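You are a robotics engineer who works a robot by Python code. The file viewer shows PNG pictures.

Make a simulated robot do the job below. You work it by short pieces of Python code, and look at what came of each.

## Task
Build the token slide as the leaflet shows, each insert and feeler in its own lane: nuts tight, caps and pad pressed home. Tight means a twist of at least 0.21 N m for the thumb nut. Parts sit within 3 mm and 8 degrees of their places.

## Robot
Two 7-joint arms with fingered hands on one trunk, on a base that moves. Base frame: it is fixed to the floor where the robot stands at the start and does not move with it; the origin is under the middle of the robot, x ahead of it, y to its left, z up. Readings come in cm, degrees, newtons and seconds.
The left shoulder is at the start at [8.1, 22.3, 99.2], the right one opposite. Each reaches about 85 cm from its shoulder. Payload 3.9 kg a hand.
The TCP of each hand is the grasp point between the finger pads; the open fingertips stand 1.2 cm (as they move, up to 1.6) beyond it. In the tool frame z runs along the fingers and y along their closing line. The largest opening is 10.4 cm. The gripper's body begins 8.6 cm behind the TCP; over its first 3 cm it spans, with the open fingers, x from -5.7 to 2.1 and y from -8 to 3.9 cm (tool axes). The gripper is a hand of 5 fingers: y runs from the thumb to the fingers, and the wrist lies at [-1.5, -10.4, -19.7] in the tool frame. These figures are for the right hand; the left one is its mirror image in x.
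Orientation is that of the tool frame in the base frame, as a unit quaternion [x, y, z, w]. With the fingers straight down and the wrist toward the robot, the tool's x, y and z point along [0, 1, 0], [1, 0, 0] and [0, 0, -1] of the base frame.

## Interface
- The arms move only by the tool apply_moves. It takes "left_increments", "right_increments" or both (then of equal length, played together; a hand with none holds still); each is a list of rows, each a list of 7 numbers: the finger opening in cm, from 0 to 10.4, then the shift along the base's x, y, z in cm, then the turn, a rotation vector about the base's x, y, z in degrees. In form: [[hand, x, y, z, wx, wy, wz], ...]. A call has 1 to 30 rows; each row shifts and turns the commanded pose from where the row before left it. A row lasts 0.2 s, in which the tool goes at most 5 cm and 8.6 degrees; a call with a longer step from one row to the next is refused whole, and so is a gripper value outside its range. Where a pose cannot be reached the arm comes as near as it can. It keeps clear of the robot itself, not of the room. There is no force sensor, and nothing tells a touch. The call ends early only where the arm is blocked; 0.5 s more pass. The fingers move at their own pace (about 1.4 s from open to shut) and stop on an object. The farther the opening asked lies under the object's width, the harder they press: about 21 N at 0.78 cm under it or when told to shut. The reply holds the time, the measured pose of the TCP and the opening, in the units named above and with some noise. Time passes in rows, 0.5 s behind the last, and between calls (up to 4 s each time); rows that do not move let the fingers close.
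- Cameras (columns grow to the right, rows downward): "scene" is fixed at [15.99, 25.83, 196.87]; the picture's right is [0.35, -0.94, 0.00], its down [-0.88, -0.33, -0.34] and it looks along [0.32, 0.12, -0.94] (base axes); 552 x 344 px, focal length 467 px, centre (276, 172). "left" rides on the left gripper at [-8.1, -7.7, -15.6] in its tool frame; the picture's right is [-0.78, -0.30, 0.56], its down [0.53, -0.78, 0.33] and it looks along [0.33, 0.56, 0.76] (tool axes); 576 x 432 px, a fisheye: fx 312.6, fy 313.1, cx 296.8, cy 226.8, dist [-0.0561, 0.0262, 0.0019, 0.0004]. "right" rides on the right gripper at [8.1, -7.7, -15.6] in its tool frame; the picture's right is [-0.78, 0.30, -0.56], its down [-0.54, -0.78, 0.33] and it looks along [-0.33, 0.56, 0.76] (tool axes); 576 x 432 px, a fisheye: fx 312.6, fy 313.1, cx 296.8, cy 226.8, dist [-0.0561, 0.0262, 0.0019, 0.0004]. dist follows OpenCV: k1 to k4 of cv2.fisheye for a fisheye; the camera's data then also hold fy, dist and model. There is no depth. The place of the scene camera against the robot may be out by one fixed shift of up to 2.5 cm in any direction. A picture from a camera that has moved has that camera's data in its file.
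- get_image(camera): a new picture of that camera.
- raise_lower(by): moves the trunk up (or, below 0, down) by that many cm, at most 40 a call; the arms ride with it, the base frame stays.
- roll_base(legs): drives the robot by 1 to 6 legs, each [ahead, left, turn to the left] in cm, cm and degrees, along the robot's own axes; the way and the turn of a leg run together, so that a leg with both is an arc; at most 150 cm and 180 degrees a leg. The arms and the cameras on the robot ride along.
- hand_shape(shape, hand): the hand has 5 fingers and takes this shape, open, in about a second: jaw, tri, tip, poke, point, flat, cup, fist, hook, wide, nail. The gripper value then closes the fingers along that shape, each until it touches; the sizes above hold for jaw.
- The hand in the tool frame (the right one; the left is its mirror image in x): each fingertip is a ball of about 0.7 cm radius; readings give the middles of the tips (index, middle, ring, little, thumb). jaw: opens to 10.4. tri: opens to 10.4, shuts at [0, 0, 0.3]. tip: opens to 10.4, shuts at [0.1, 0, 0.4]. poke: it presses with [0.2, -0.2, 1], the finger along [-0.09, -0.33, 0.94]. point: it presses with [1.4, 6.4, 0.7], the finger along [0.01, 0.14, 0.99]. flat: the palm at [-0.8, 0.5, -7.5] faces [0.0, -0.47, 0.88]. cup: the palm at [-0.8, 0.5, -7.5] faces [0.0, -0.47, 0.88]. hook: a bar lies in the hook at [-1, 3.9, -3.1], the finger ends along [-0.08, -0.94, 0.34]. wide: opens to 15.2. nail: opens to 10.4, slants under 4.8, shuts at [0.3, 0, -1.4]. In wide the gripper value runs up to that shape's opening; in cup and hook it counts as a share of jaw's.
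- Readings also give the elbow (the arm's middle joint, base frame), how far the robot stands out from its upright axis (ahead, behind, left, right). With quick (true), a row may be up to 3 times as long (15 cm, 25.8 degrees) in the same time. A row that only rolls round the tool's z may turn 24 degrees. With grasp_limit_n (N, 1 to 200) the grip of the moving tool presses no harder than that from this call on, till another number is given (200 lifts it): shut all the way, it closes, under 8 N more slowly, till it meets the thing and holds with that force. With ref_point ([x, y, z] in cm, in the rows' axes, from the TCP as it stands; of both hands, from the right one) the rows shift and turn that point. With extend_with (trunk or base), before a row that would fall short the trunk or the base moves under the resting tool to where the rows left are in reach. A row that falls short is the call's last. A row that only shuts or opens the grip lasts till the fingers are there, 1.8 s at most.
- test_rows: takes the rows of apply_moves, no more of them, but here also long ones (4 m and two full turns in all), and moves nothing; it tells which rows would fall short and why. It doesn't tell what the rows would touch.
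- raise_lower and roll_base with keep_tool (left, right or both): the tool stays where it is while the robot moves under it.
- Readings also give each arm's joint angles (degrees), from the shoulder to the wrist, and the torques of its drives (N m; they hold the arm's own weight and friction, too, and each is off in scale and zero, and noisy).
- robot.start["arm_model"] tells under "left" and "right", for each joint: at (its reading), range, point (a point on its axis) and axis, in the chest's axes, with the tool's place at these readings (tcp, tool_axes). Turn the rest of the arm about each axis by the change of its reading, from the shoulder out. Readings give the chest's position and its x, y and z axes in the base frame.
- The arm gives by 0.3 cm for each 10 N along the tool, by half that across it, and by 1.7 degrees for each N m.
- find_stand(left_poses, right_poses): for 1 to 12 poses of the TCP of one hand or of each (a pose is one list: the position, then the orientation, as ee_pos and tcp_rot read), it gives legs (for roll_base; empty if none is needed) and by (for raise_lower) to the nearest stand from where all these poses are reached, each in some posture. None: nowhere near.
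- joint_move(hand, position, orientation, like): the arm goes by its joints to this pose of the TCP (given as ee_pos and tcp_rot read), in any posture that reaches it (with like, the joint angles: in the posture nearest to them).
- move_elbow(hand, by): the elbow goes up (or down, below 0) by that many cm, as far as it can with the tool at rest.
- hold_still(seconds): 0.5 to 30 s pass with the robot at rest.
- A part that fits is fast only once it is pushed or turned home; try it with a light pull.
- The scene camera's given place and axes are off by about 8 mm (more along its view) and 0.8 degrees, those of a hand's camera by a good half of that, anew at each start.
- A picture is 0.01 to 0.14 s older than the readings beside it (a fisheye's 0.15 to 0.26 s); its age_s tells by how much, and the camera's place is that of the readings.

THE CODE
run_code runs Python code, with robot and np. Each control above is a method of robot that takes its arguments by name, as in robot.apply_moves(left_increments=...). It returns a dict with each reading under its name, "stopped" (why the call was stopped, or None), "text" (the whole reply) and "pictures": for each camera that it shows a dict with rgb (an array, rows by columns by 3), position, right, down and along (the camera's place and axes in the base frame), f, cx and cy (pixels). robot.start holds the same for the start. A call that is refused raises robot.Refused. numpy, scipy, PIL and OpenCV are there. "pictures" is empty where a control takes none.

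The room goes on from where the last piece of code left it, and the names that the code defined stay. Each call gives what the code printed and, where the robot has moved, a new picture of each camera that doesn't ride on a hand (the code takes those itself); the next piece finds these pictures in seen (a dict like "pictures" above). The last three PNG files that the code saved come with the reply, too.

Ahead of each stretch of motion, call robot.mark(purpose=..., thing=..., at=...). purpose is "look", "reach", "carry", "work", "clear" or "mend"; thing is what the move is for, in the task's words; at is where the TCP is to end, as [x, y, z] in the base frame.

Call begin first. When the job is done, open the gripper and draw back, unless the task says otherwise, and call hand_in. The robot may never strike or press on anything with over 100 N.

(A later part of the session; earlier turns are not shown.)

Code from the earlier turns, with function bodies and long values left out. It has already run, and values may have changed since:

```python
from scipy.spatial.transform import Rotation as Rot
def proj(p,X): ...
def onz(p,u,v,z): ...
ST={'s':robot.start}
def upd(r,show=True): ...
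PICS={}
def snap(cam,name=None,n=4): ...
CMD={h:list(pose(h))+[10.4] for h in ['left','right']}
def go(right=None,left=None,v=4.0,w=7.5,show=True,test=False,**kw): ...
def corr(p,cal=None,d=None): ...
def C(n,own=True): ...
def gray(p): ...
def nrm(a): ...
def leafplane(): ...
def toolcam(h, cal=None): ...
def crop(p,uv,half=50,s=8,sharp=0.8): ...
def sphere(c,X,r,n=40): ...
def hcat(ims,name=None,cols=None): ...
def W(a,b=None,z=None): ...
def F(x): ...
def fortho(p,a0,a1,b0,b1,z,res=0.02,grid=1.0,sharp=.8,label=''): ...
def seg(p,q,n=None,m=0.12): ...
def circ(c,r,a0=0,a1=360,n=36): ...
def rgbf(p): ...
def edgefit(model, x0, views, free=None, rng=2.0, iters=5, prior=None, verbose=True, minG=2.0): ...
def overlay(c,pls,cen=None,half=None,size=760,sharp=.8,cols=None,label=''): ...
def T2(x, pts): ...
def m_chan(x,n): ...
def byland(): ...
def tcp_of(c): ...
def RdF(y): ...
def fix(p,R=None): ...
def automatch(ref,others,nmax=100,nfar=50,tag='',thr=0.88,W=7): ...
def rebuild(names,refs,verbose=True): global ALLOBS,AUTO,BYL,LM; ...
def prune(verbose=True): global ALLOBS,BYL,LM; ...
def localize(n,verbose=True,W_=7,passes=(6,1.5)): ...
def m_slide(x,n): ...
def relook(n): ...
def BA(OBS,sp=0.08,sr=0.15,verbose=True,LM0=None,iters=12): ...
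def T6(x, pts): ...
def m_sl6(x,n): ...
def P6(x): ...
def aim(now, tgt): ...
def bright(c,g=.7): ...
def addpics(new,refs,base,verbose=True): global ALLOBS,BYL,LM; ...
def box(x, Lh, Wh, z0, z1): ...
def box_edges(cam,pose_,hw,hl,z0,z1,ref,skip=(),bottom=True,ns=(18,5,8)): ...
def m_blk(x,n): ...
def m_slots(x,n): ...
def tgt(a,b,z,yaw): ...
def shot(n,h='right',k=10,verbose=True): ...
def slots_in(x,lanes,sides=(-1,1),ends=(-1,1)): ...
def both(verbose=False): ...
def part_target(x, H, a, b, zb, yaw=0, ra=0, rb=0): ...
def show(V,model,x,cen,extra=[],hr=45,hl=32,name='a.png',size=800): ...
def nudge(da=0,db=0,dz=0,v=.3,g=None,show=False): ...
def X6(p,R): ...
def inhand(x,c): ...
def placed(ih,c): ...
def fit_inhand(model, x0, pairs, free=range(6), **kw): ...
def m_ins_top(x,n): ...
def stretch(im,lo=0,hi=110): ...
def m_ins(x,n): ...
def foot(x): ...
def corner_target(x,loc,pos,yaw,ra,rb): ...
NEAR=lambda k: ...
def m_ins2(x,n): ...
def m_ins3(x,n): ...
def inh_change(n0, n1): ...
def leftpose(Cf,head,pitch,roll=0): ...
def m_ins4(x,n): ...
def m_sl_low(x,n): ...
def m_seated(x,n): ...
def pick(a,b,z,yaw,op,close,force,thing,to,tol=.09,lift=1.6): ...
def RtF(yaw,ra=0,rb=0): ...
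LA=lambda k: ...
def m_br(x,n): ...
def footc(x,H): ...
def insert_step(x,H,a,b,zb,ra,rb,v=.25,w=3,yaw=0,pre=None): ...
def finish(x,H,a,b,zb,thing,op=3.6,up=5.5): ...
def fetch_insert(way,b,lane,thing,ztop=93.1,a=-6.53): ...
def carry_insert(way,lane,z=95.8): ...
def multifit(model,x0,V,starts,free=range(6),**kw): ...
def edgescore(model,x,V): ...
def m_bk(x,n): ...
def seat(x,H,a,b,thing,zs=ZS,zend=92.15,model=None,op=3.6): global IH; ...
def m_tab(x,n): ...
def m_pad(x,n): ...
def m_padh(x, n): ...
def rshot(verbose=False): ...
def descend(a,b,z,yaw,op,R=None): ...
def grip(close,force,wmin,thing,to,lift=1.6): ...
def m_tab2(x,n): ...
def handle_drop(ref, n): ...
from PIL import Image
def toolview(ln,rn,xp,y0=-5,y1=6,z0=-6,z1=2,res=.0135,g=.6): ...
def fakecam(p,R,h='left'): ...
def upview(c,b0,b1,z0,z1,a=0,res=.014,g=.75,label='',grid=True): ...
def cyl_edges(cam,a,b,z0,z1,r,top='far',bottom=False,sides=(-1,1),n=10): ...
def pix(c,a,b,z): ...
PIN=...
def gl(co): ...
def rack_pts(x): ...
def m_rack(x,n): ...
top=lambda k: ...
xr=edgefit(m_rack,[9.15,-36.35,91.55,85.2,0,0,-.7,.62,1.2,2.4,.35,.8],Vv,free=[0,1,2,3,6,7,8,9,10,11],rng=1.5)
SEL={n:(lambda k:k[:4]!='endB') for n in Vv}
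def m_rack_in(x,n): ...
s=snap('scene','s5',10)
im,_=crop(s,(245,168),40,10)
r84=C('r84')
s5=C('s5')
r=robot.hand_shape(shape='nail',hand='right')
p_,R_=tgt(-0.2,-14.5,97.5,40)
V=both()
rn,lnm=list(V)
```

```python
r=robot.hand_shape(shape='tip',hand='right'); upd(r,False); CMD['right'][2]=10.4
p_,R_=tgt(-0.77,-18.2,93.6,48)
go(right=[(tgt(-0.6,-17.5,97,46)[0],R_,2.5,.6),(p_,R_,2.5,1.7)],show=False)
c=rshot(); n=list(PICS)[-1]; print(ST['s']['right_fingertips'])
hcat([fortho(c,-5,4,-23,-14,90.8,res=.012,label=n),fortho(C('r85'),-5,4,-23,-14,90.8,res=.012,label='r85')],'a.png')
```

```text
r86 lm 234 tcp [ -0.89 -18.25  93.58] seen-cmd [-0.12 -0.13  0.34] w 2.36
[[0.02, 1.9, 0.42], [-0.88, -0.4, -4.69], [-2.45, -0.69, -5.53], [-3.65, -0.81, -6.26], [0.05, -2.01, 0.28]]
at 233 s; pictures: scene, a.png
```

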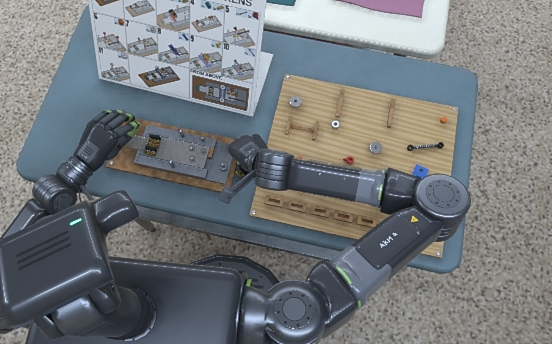

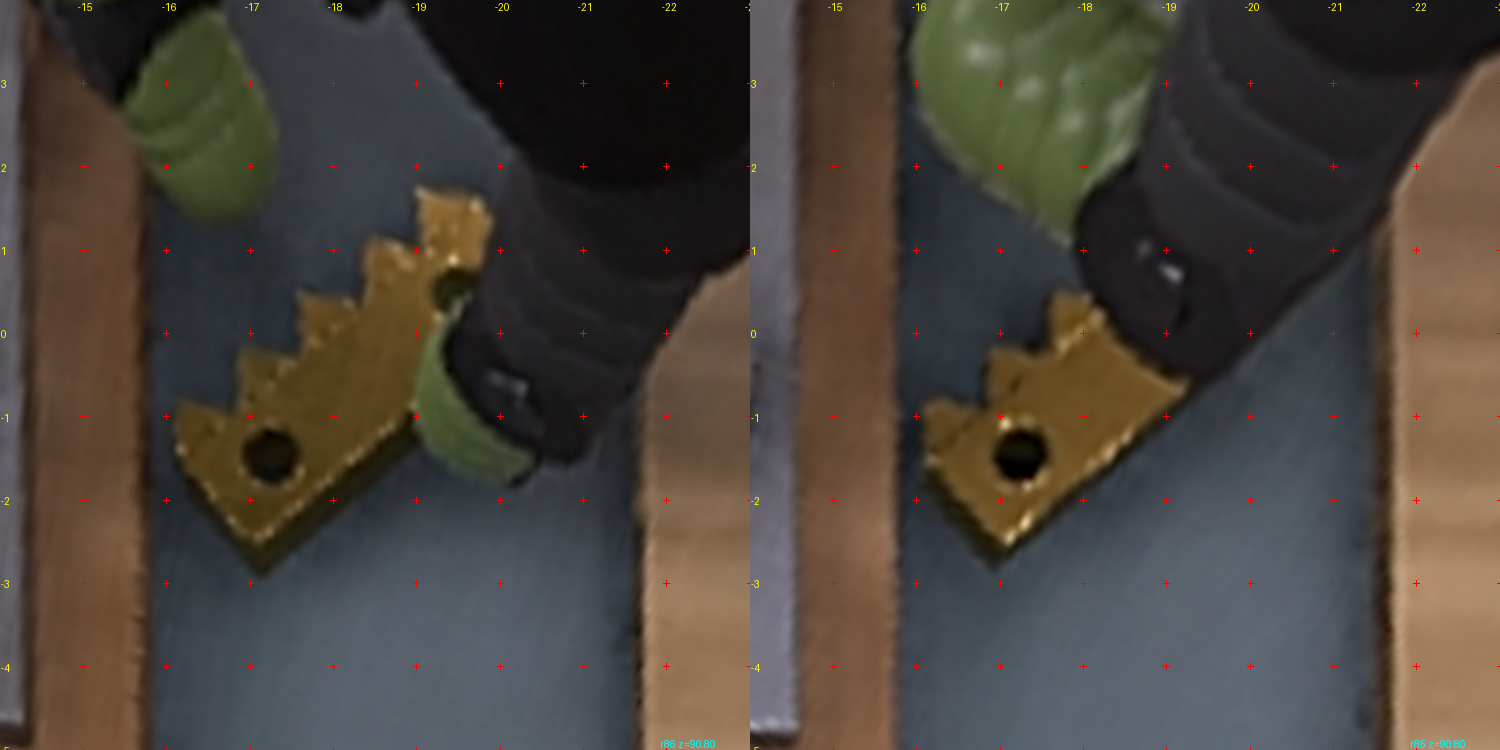

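```python
def m_rk(x,n):
    E=rack_pts(x); k=SEL[n]
    return [T6(x,E[q] if isinstance(q,str) else E[q[0]][q[1]]) for q in k]
teeth=lambda ks:['t%d%+d'%(k,s) for k in ks for s in (-1,1)]
SEL={'r86':['hole+1','endB+1',('backB',slice(9,None))]+teeth(range(5)),'r85':['hole+1','endB+1',('backB',slice(7,None))]+teeth([3,4]),'r84':['hole+1','hole-1','back','end-1','endB+1']}
Vv={n:C(n) for n in SEL}
xr2=edgefit(m_rk,[-.5,-18.36,90.78,40.3,0,0]+list(xr[6:]),Vv,free=[0,1,2,3],rng=1.5)
hcat([overlay(Vv[n],m_rk(xr2,n),size=560,label=n) for n in Vv],'a.png')
print('index',F(T6(xr2,[1.85,.485,0])),'tcp',F(T6(xr2,[1.85-1.9*np.cos(np.radians(8)),.485-1.9*np.sin(np.radians(8)),0])))
```

```text
fit [ -0.45 -18.39  90.77  40.64   0.     0.    -0.69   0.63   1.21   2.43   0.34   0.81] sd [0.01 0.01 0.02 0.29] rms 0.30
index [  0.64 -16.81  90.77] tcp [ -0.62 -18.24  90.77]
at 233 s; pictures: a.png
```

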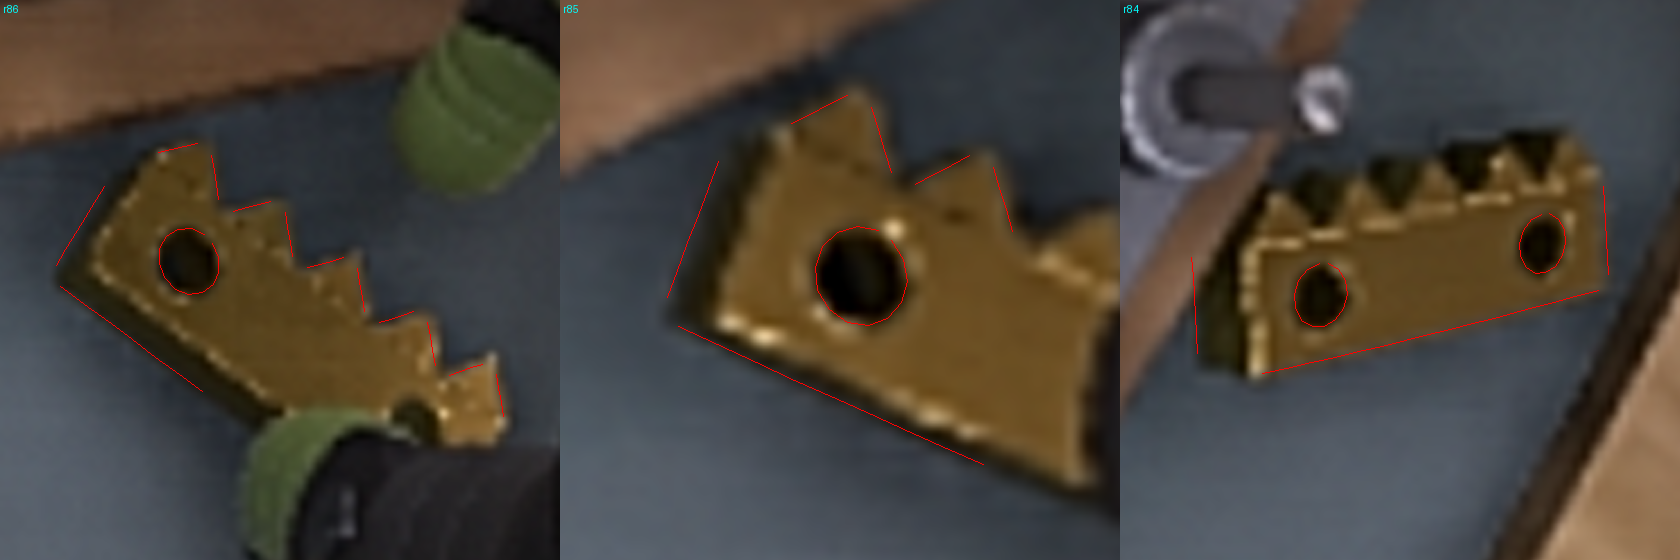

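```python
c=descend(-0.62,-18.24,91.0,48.6,2.5); n=list(PICS)[-1]; print(ST['s']['right_fingertips'])
SEL[n]=SEL['r86']
hcat([overlay(c,m_rk(xr2,n),size=700,half=60,label=n),fortho(c,-5,4,-23,-14,90.8,res=.012,label=n)],'a.png')
```

```text
r87 lm 193 tcp [ -0.59 -18.14  91.21] seen-cmd [-0.08 -0.04  0.55] w 2.75
 off [0.03 0.1  0.21]
[[0.02, 1.95, 0.35], [-0.88, -0.4, -4.69], [-2.45, -0.69, -5.53], [-3.65, -0.81, -6.26], [0.05, -2.0, 0.26]]
at 234 s; pictures: scene, a.png
```

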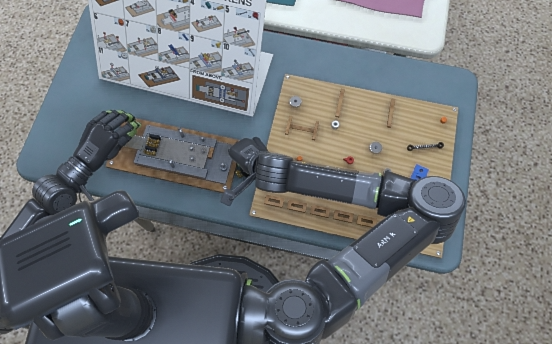

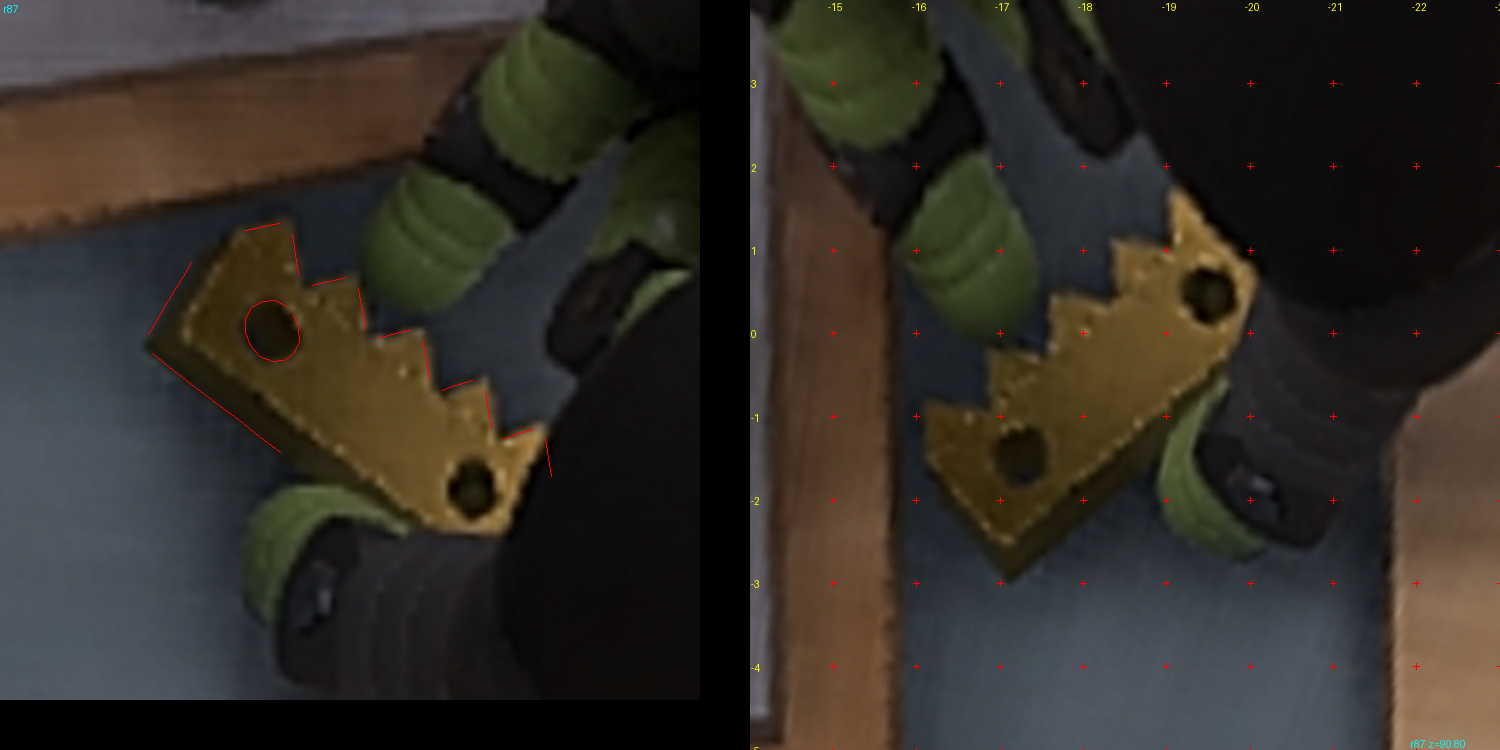

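```python
nudge(0,-0.05,-0.1,v=.3)
go(right=[(None,None,0.0)],grasp_limit_n=12,show=False); print('closed',ST['s']['right_grip_width'],ST['s']['right_fingertips'])
c0=rshot(); n0=list(PICS)[-1]
robot.mark(purpose='carry',thing='rack',at=list(map(float,W(1.3,-5.9,94.6))))
nudge(0,0,1.6,v=.6)
c1=rshot(); n1=list(PICS)[-1]; print(ST['s']['right_fingertips'])
def handcrop(c,half=48,size=800,g=.7,ctr=(0,0,.6)):
    t,R=tcp_of(c); im,_=crop(c,proj(c,t+R@np.array(ctr)),half,size/2/half); return Image.fromarray((255*(np.asarray(im)/255.)**g).astype(np.uint8))
hcat([handcrop(c0),handcrop(c1)],'a.png')
```

```text
closed 1.85 [[0.01, 1.29, 0.32], [-0.87, -0.3, -5.55], [-2.5, -0.66, -6.2], [-3.64, -0.71, -6.72], [0.01, -1.38, 0.15]]
r88 lm 191 tcp [ -0.62 -18.14  91.16] seen-cmd [-0.11  0.02  0.6 ] w 1.78
r89 lm 217 tcp [ -0.58 -18.23  92.47] seen-cmd [-0.08 -0.08  0.31] w 1.89
[[0.01, 1.29, 0.32], [-0.79, -0.32, -5.93], [-2.44, -0.33, -6.58], [-3.72, -0.57, -6.95], [0.09, -1.38, 0.24]]
at 239 s; pictures: scene, a.png
```

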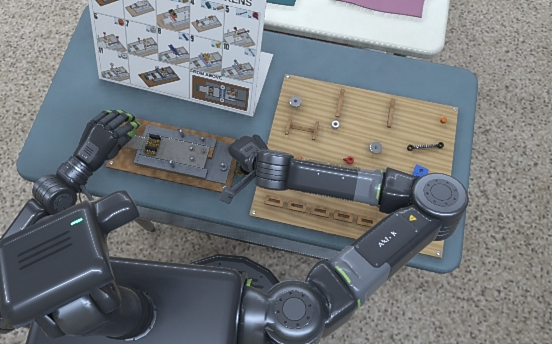

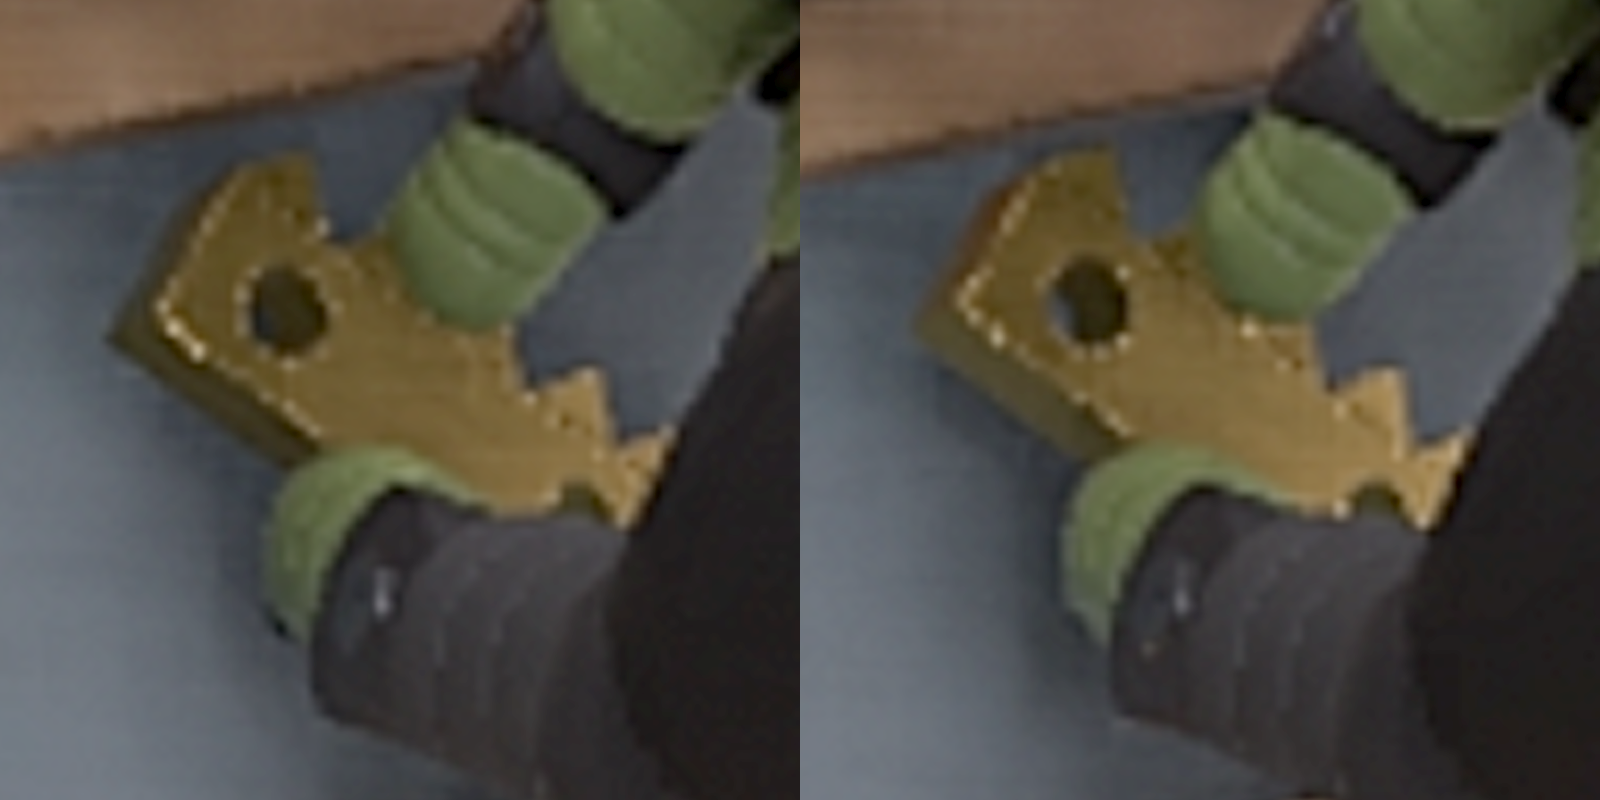

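```python
from scipy.interpolate import CubicSpline, PchipInterpolator
from scipy.spatial.transform import Slerp
def smooth(pts,Rend,n,g=None,h='right',rspan=(0,1)):
    # eased path from the commanded pose through pts (base frame), n rows
    Pp=np.vstack([CMD[h][0]]+list(pts)); s=np.r_[0,np.cumsum(np.linalg.norm(np.diff(Pp,axis=0),axis=1))]; s/=s[-1]
    cs=PchipInterpolator(s,Pp); sl=Slerp([0,1],Rot.from_matrix([CMD[h][1],Rend])); way=[]
    for k in range(1,n+1):
        t=k/n; e=.5*(t+ (t-np.sin(2*np.pi*t)/(2*np.pi))) if False else (1-np.cos(np.pi*t))/2*.8+.2*t
        u=np.clip((e-rspan[0])/(rspan[1]-rspan[0]),0,1)
        way.append((cs(e),sl(u).as_matrix(),g,5))
    return way
p_,R_=tgt(1.27,-5.9,96.3,8)
way=smooth([tgt(-0.4,-17.5,95.8,0)[0],tgt(0.4,-13,97.0,0)[0],tgt(1.2,-7.5,96.9,0)[0],p_],R_,14,rspan=(.1,.9))
go(right=way,w=8.5)
V=both(); rn,lnm=list(V); print(ST['s']['right_fingertips'])
hcat([upview(V[lnm],-11,-1,92.5,98.5,1.0,.0125,label=lnm),handcrop(V[rn])],'a.png')
```

```text
right t 242.4 pos [48.67 59.19 96.16] err [-0.09 -0.08  0.17] roterr [ 0.05 -0.09 -0.42] w 1.86 q [ 78.  14. -90. 116.  41. -99.  97.] elb [ 51.  27. 115.]
pic 90 lm 262 169 tcp(F) [ 1.25 -5.84 96.24] seen-cmd [-0.1  -0.01  0.26] w 1.86
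[[0.01, 1.29, 0.32], [-0.79, -0.32, -5.93], [-2.44, -0.33, -6.58], [-3.72, -0.57, -6.95], [0.09, -1.38, 0.24]]
at 243 s; pictures: scene, a.png
```

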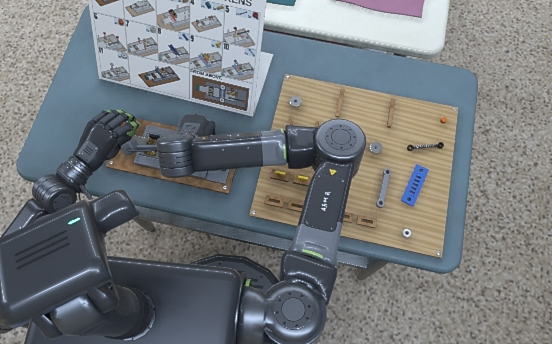

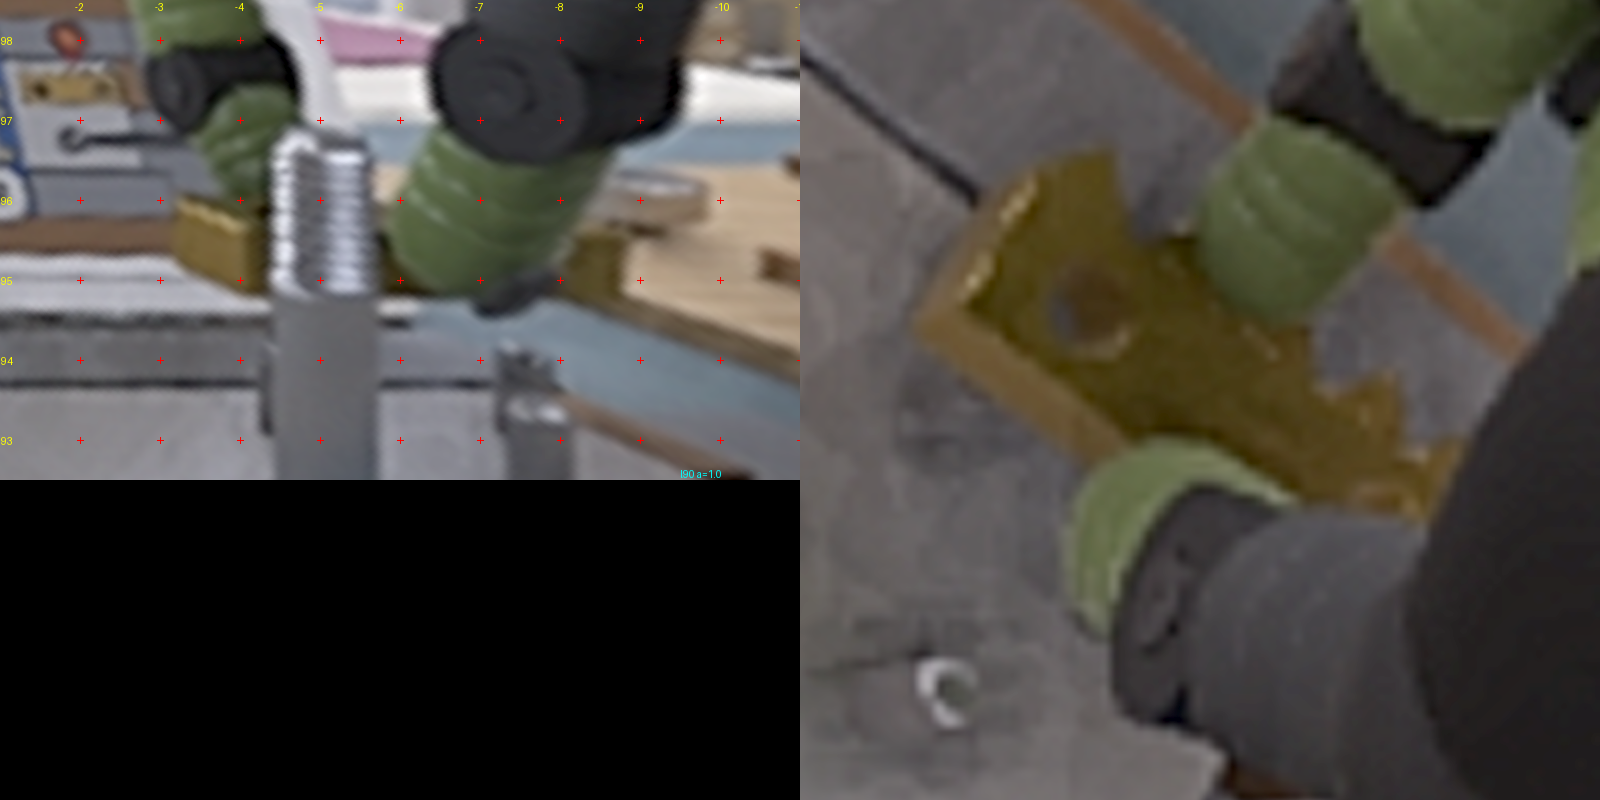

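```python
def ghost(cur,old):
    c=dict(C(cur)); c['rgb']=PICS[old]['rgb']; return c
def m_rk(x,n):
    E=rack_pts(x); E['vt']=seg((x[8],1.94,0),(x[8],1.94,-x[11]),4,.12); k=SEL[n]
    return [T6(x,E[q] if isinstance(q,str) else E[q[0]][q[1]]) for q in k]
SEL={'g':['hole+1','endB+1',('backB',slice(10,None)),('back',slice(10,None)),'t4+1','t4-1','t1+1','t1-1','t0+1'],
     'l90':['end+1','endB+1','v+1','v-1','vt',('backB',slice(0,2)),('back',slice(0,2))]}
Vv={'g':ghost('r90','r89'),'l90':C('l90')}
x0=np.r_[1.25,-6.15,95.85,2,0,0,xr[6:]]
x=multifit(m_rk,x0,Vv,[np.array([da,0,0,d,r_,0]) for d in (-3,0,3) for r_ in (0,4) for da in (-.1,.1)],rng=2.0,prior=[.5,.5,.3,10,10,10]+[1]*6)
x=edgefit(m_rk,x,Vv,free=range(6),rng=1.2,prior=[.5,.5,.3,10,10,10]+[1]*6)
def br(c,g=.7): q=dict(c); q['rgb']=(255*(c['rgb']/255.)**g).astype(np.uint8); return q
hcat([overlay(br(Vv[n]),m_rk(x,n),size=800,label=n) for n in Vv],'a.png')
print('holes bottom',F(T6(x,[[0,1.5,-.8],[0,-1.5,-.8]])))
```

```text
best 0.55 [ 1.24 -6.12 95.85  1.75 -0.64 -1.61]
fit [ 1.24 -6.13 95.84  1.62 -0.58 -1.44 -0.69  0.63  1.21  2.43  0.34  0.81] sd [0.02 0.01 0.03 0.39 0.52 1.25] rms 0.37
holes bottom [[ 1.22 -4.64 95.03]
 [ 1.31 -7.63 95.06]]
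at 243 s; pictures: a.png
```

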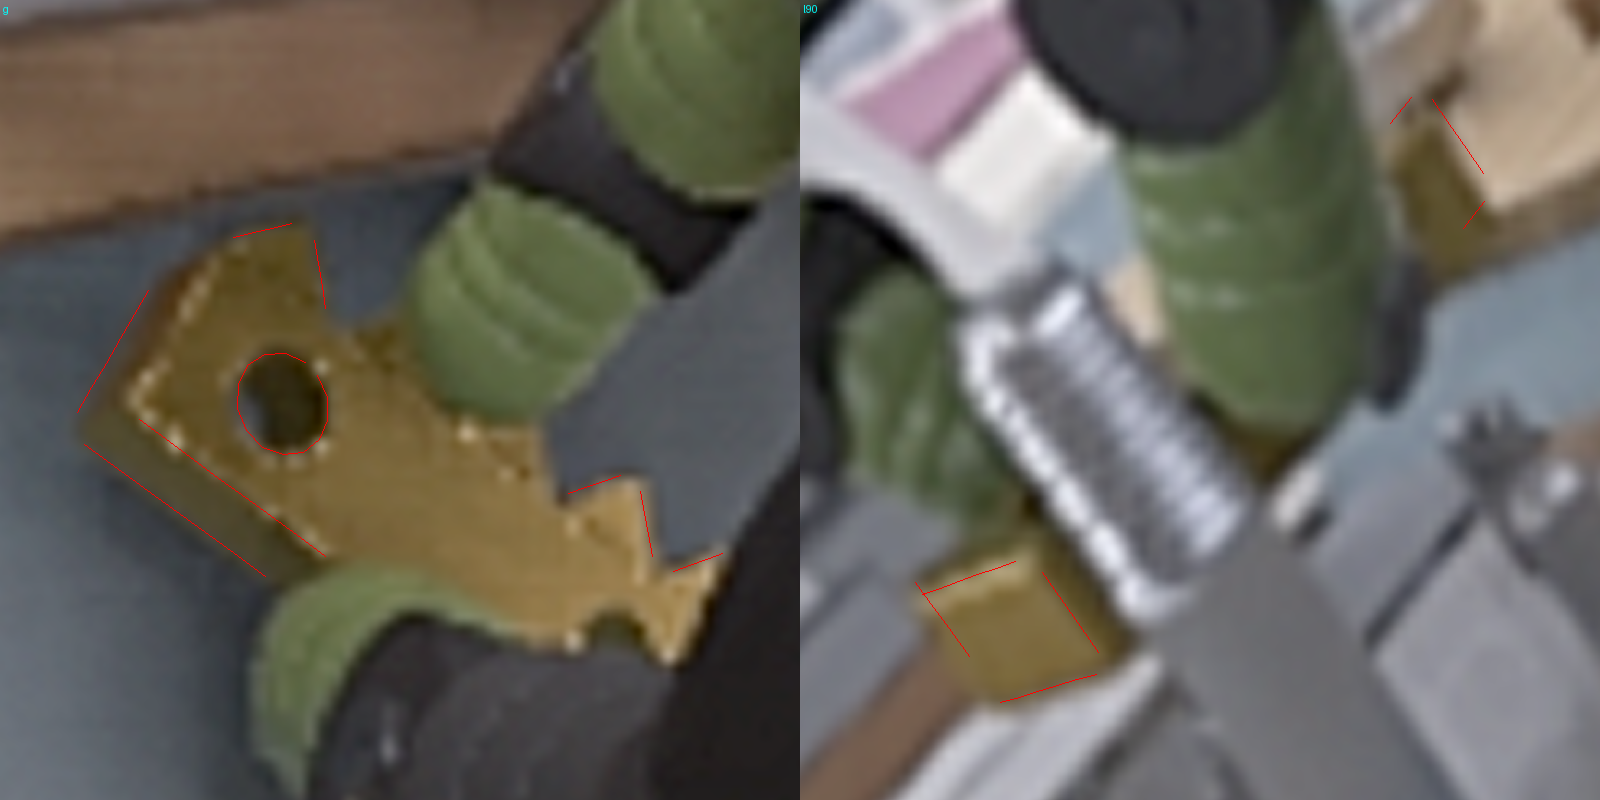

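```python
def sat(c,k=2.2,g=.65):
    q=dict(c); im=c['rgb'].astype(np.float32); m=im.mean(2,keepdims=True); im=np.clip(m+(im-m)*k,0,255); q['rgb']=(255*(im/255.)**g).astype(np.uint8); return q
hcat([upview(sat(C('l90')),-10,-2.5,93.5,97,0.55,.0045,g=1,label='l90')],'a.png')
```

```text
at 243 s; pictures: a.png
```

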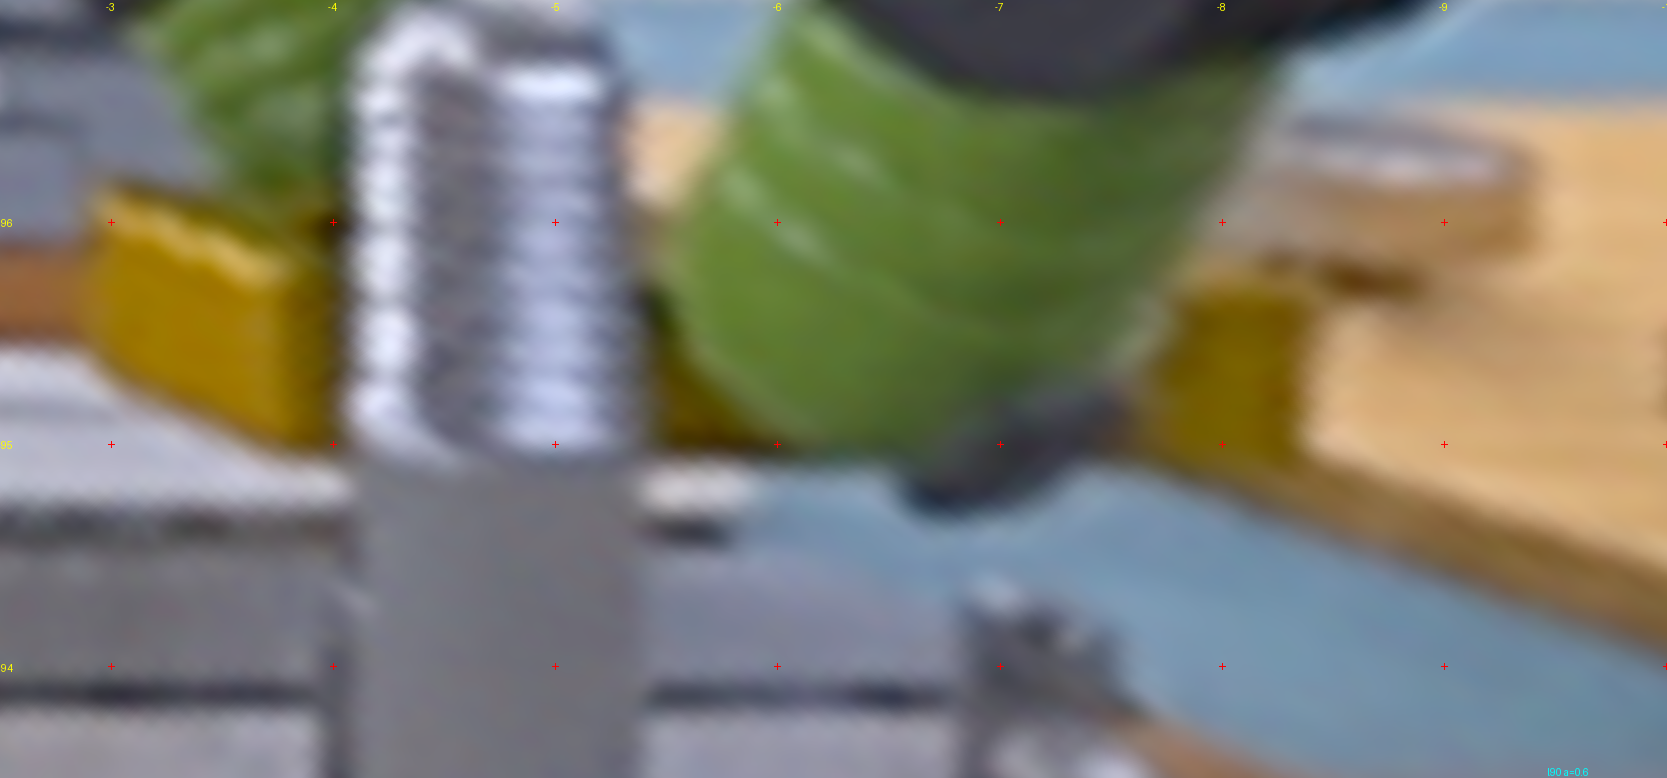

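```python
SEL['l90']=['endB+1','v+1','v-1',('backB',slice(8,11)),('backB',slice(14,16))]
Vv={'g':ghost('r90','r89'),'l90':C('l90')}
x1=x.copy(); x1[:6]=[1.28,-6.15,95.74,1.6,.8,0]
x=edgefit(m_rk,x1,Vv,free=range(6),rng=1.0,prior=[.5,.5,.1,10,.5,3]+[1]*6)
hcat([overlay(br(Vv[n]),m_rk(x,n),size=600,label=n) for n in Vv],'a.png')
IH=inhand(x,C('r90'))
V,x=insert_step(x,.8,1.135,-6.205,94.35,0,0,v=.3,yaw=0.2); rn,lnm=list(V)
SEL[lnm]=SEL['l90']; SEL[rn]=SEL['g']
hcat([overlay(br(V[n]),m_rk(x,n)+sum([cyl_edges(V[n],*PIN[k][:2],93,PIN[k][2],.27) for k in ('rack1','rack2','spin')],[]),size=800,label=n) for n in V],'b.png')
```

```text
fit [ 1.29 -6.16 95.74  1.53 -0.14 -2.4  -0.69  0.63  1.21  2.43  0.34  0.81] sd [0.02 0.01 0.02 0.36 0.61 1.22] rms 0.28
pic 91 lm 226 168 tcp(F) [ 1.17 -5.88 95.59] seen-cmd [-0.05 -0.01  0.2 ] w 1.78
foot [ 1.18 -6.21 94.29] angles [ 0.57 -0.32 -0.05]
at 244 s; pictures: scene, a.png, b.png
```

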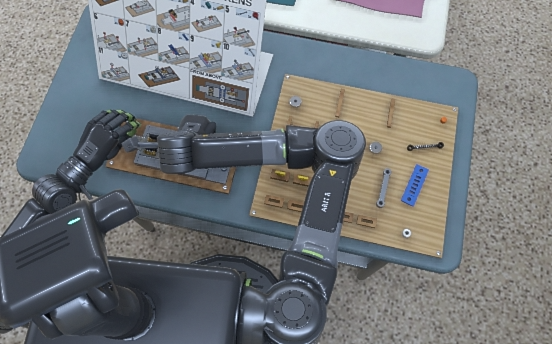

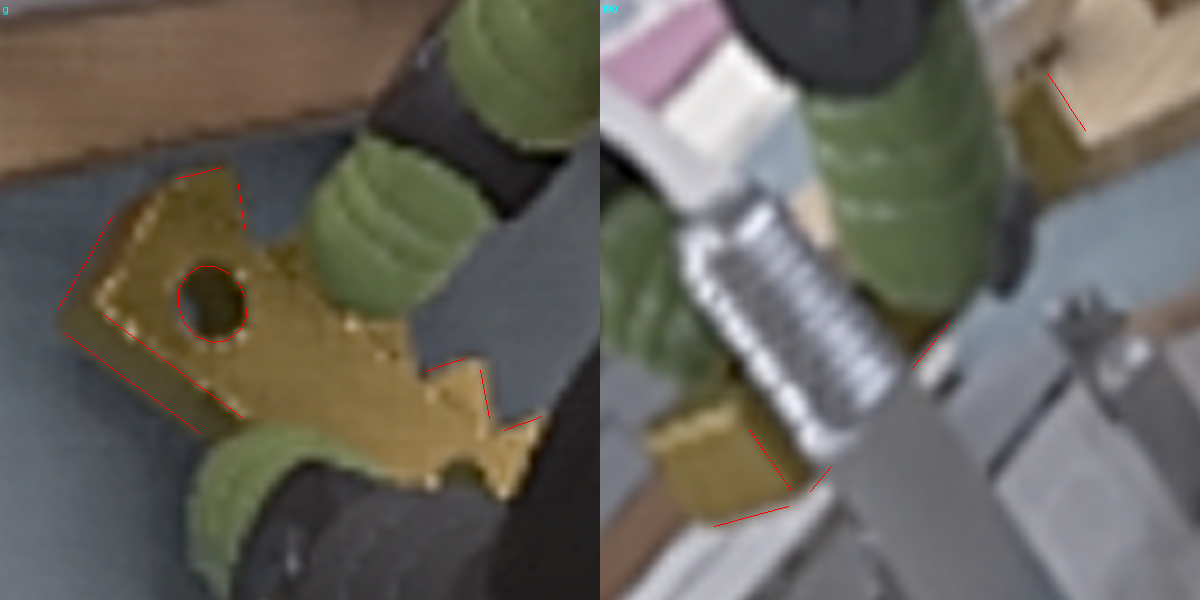

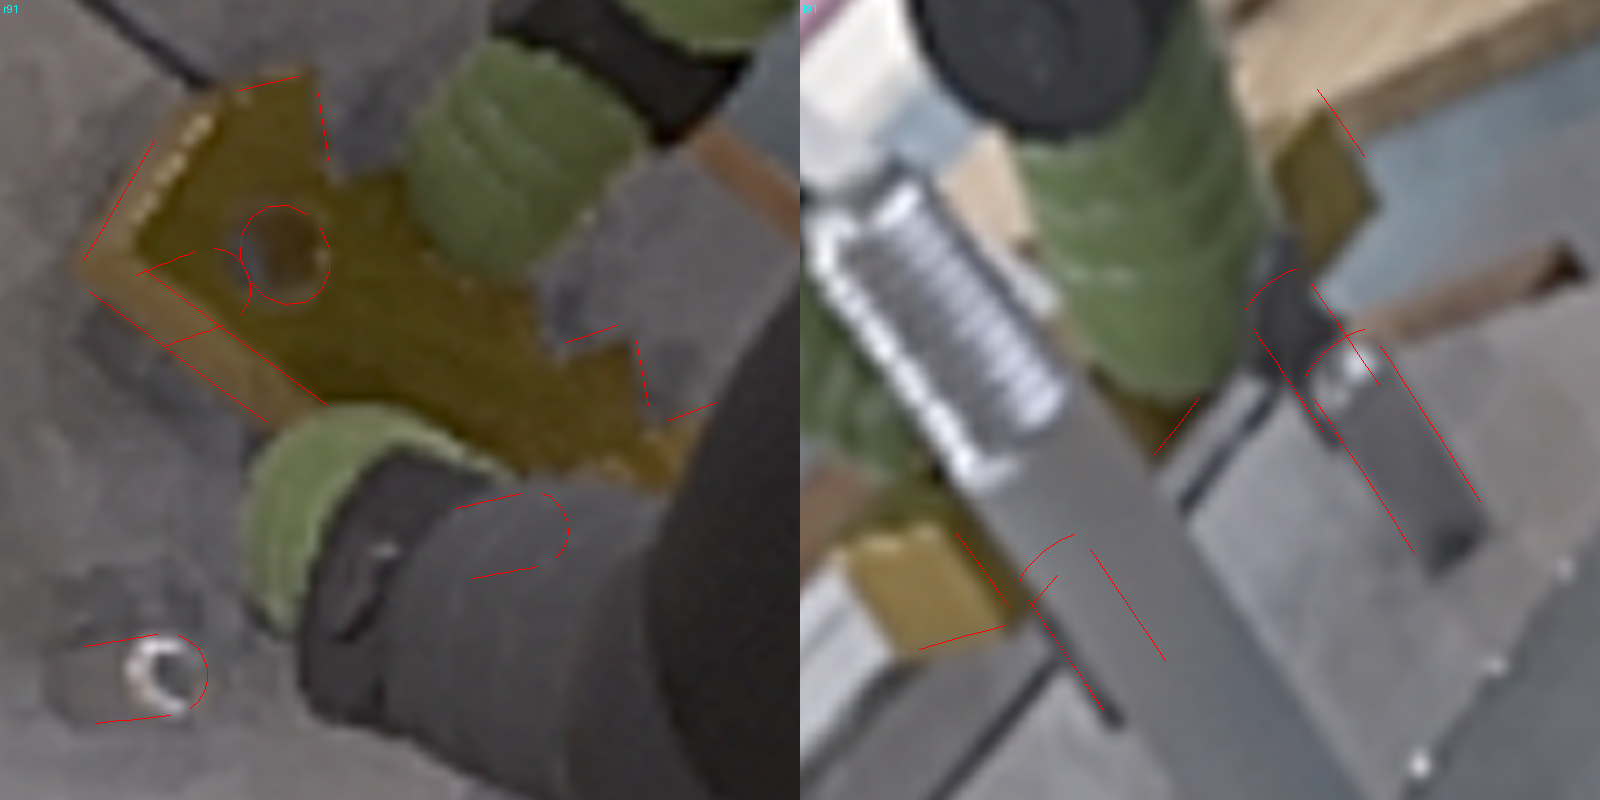

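```python
SEL['l91']=['endB+1','v-1',('backB',slice(8,11)),('backB',slice(0,3)),'vt']
Vv={'g':ghost('r91','r89'),'r91':C('r91'),'l91':C('l91')}
x1=x.copy(); x1[2]-=.12; x1[0]+=.03; x1[4]+=1.3
x2=edgefit(m_rk,x1,Vv,free=range(6),rng=1.4,prior=[.5,.5,.2,10,3,3]+[1]*6)
hcat([overlay(br(Vv[n]),m_rk(x2,n),size=590,label=n) for n in Vv],'a.png')
print('holes bottom',F(T6(x2,[[0,1.5,-.8],[0,-1.5,-.8]])))
```

```text
fit [ 1.2  -6.22 94.98 -0.26  0.73 -1.37 -0.69  0.63  1.21  2.43  0.34  0.81] sd [0.01 0.01 0.02 0.38 0.49 1.12] rms 0.34
holes bottom [[ 1.23 -4.71 94.2 ]
 [ 1.22 -7.71 94.16]]
at 244 s; pictures: a.png
```

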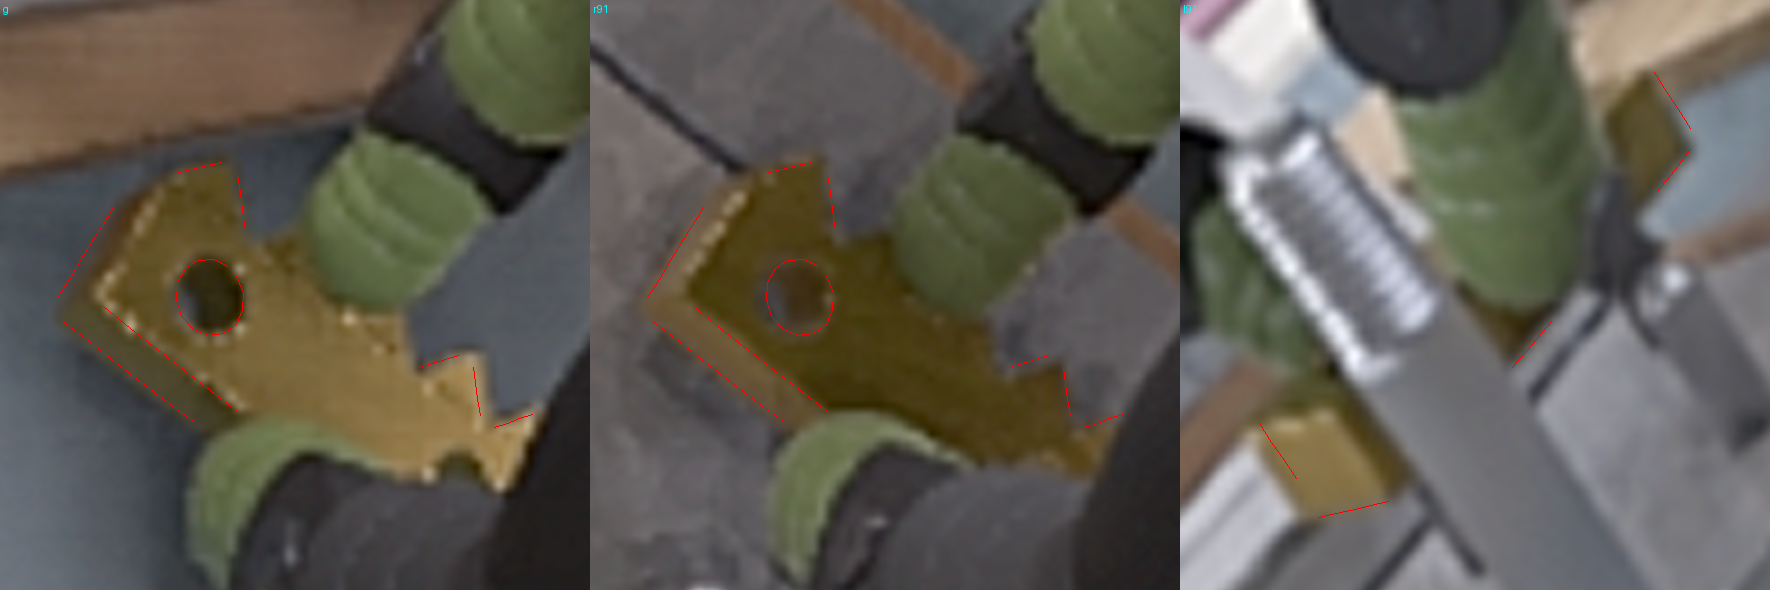

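```python
x=x2; IH=inhand(x,C('r91'))
robot.mark(purpose='work',thing='rack onto its two pins',at=list(map(float,W(1.1,-5.88,94.4))))
V,x=insert_step(x,.8,1.13,-6.205,93.75,0,0,v=.15,yaw=0.1,pre=.42); rn,lnm=list(V)
SEL[lnm]=SEL['l91']; SEL[rn]=SEL['g']
hcat([overlay(br(V[n]),m_rk(x,n),size=800,label=n) for n in V],'b.png')
```

```text
pic 92 lm 207 169 tcp(F) [ 1.22 -5.87 95.26] seen-cmd [ 0.05 -0.04  0.29] w 1.7
foot [ 1.23 -6.22 93.85] angles [-0.29  0.33  0.09]
at 246 s; pictures: scene, b.png
```

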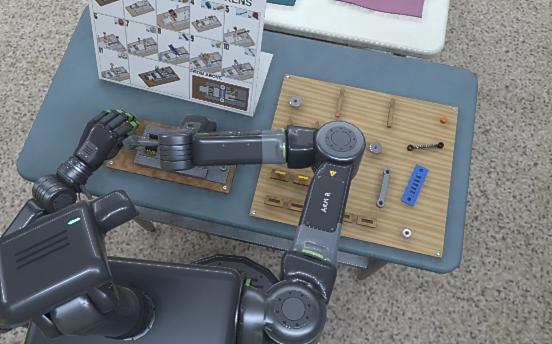

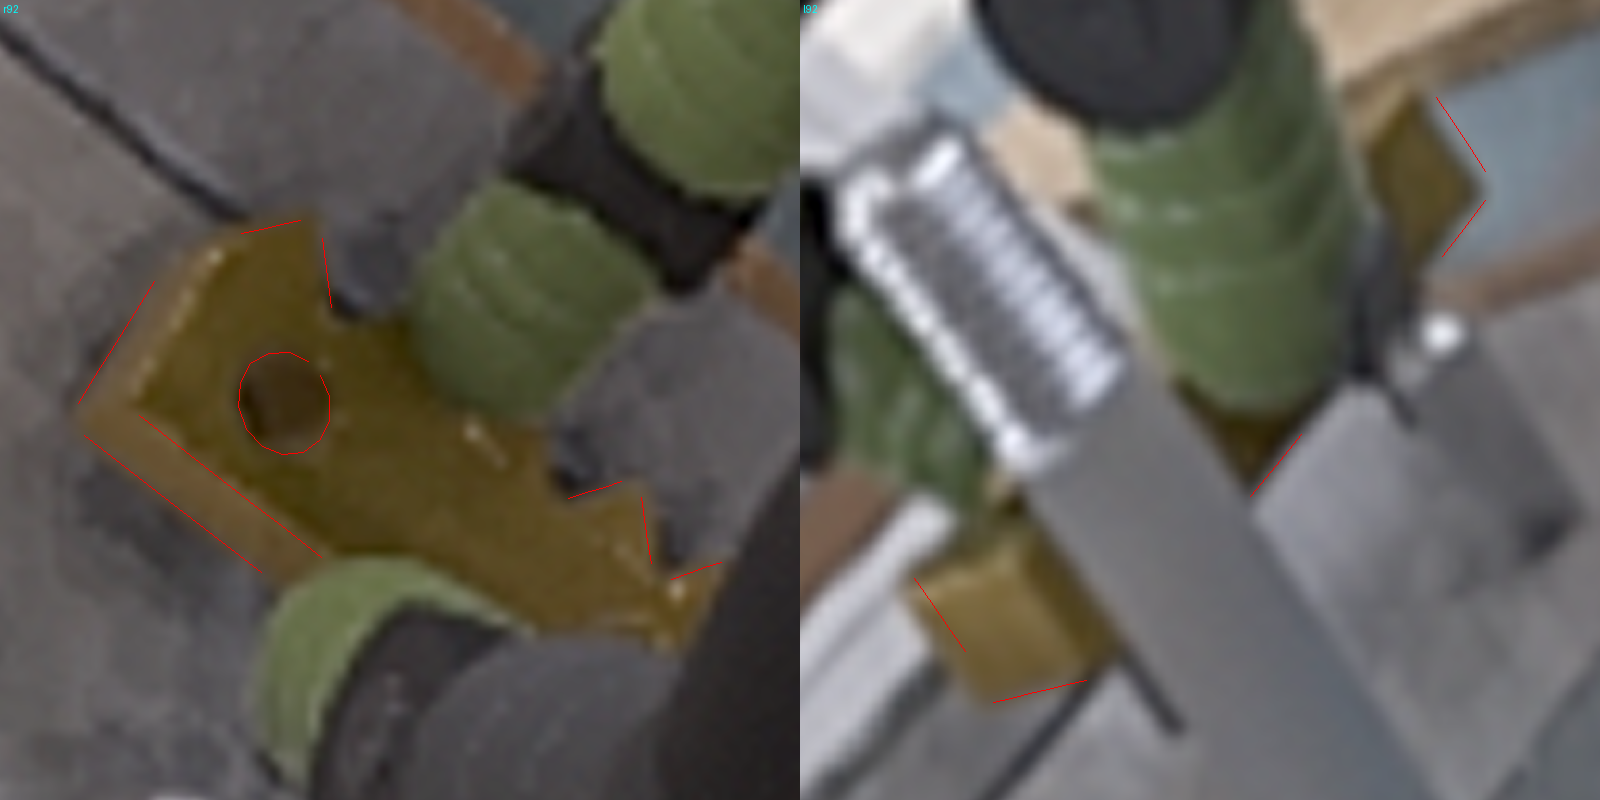

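```python
V,x=insert_step(x,.8,1.17,-6.205,93.3,0,0,v=.2,yaw=0); rn,lnm=list(V)
SEL[lnm]=SEL['l91']; SEL[rn]=SEL['g']
hcat([overlay(br(V[n]),m_rk(x,n),size=800,label=n) for n in V],'b.png')
```

```text
pic 93 lm 207 166 tcp(F) [ 1.19 -5.85 94.82] seen-cmd [ 0.1  -0.04  0.4 ] w 1.53
foot [ 1.22 -6.2  93.41] angles [ 0.1  -0.04 -0.02]
at 248 s; pictures: scene, b.png
```

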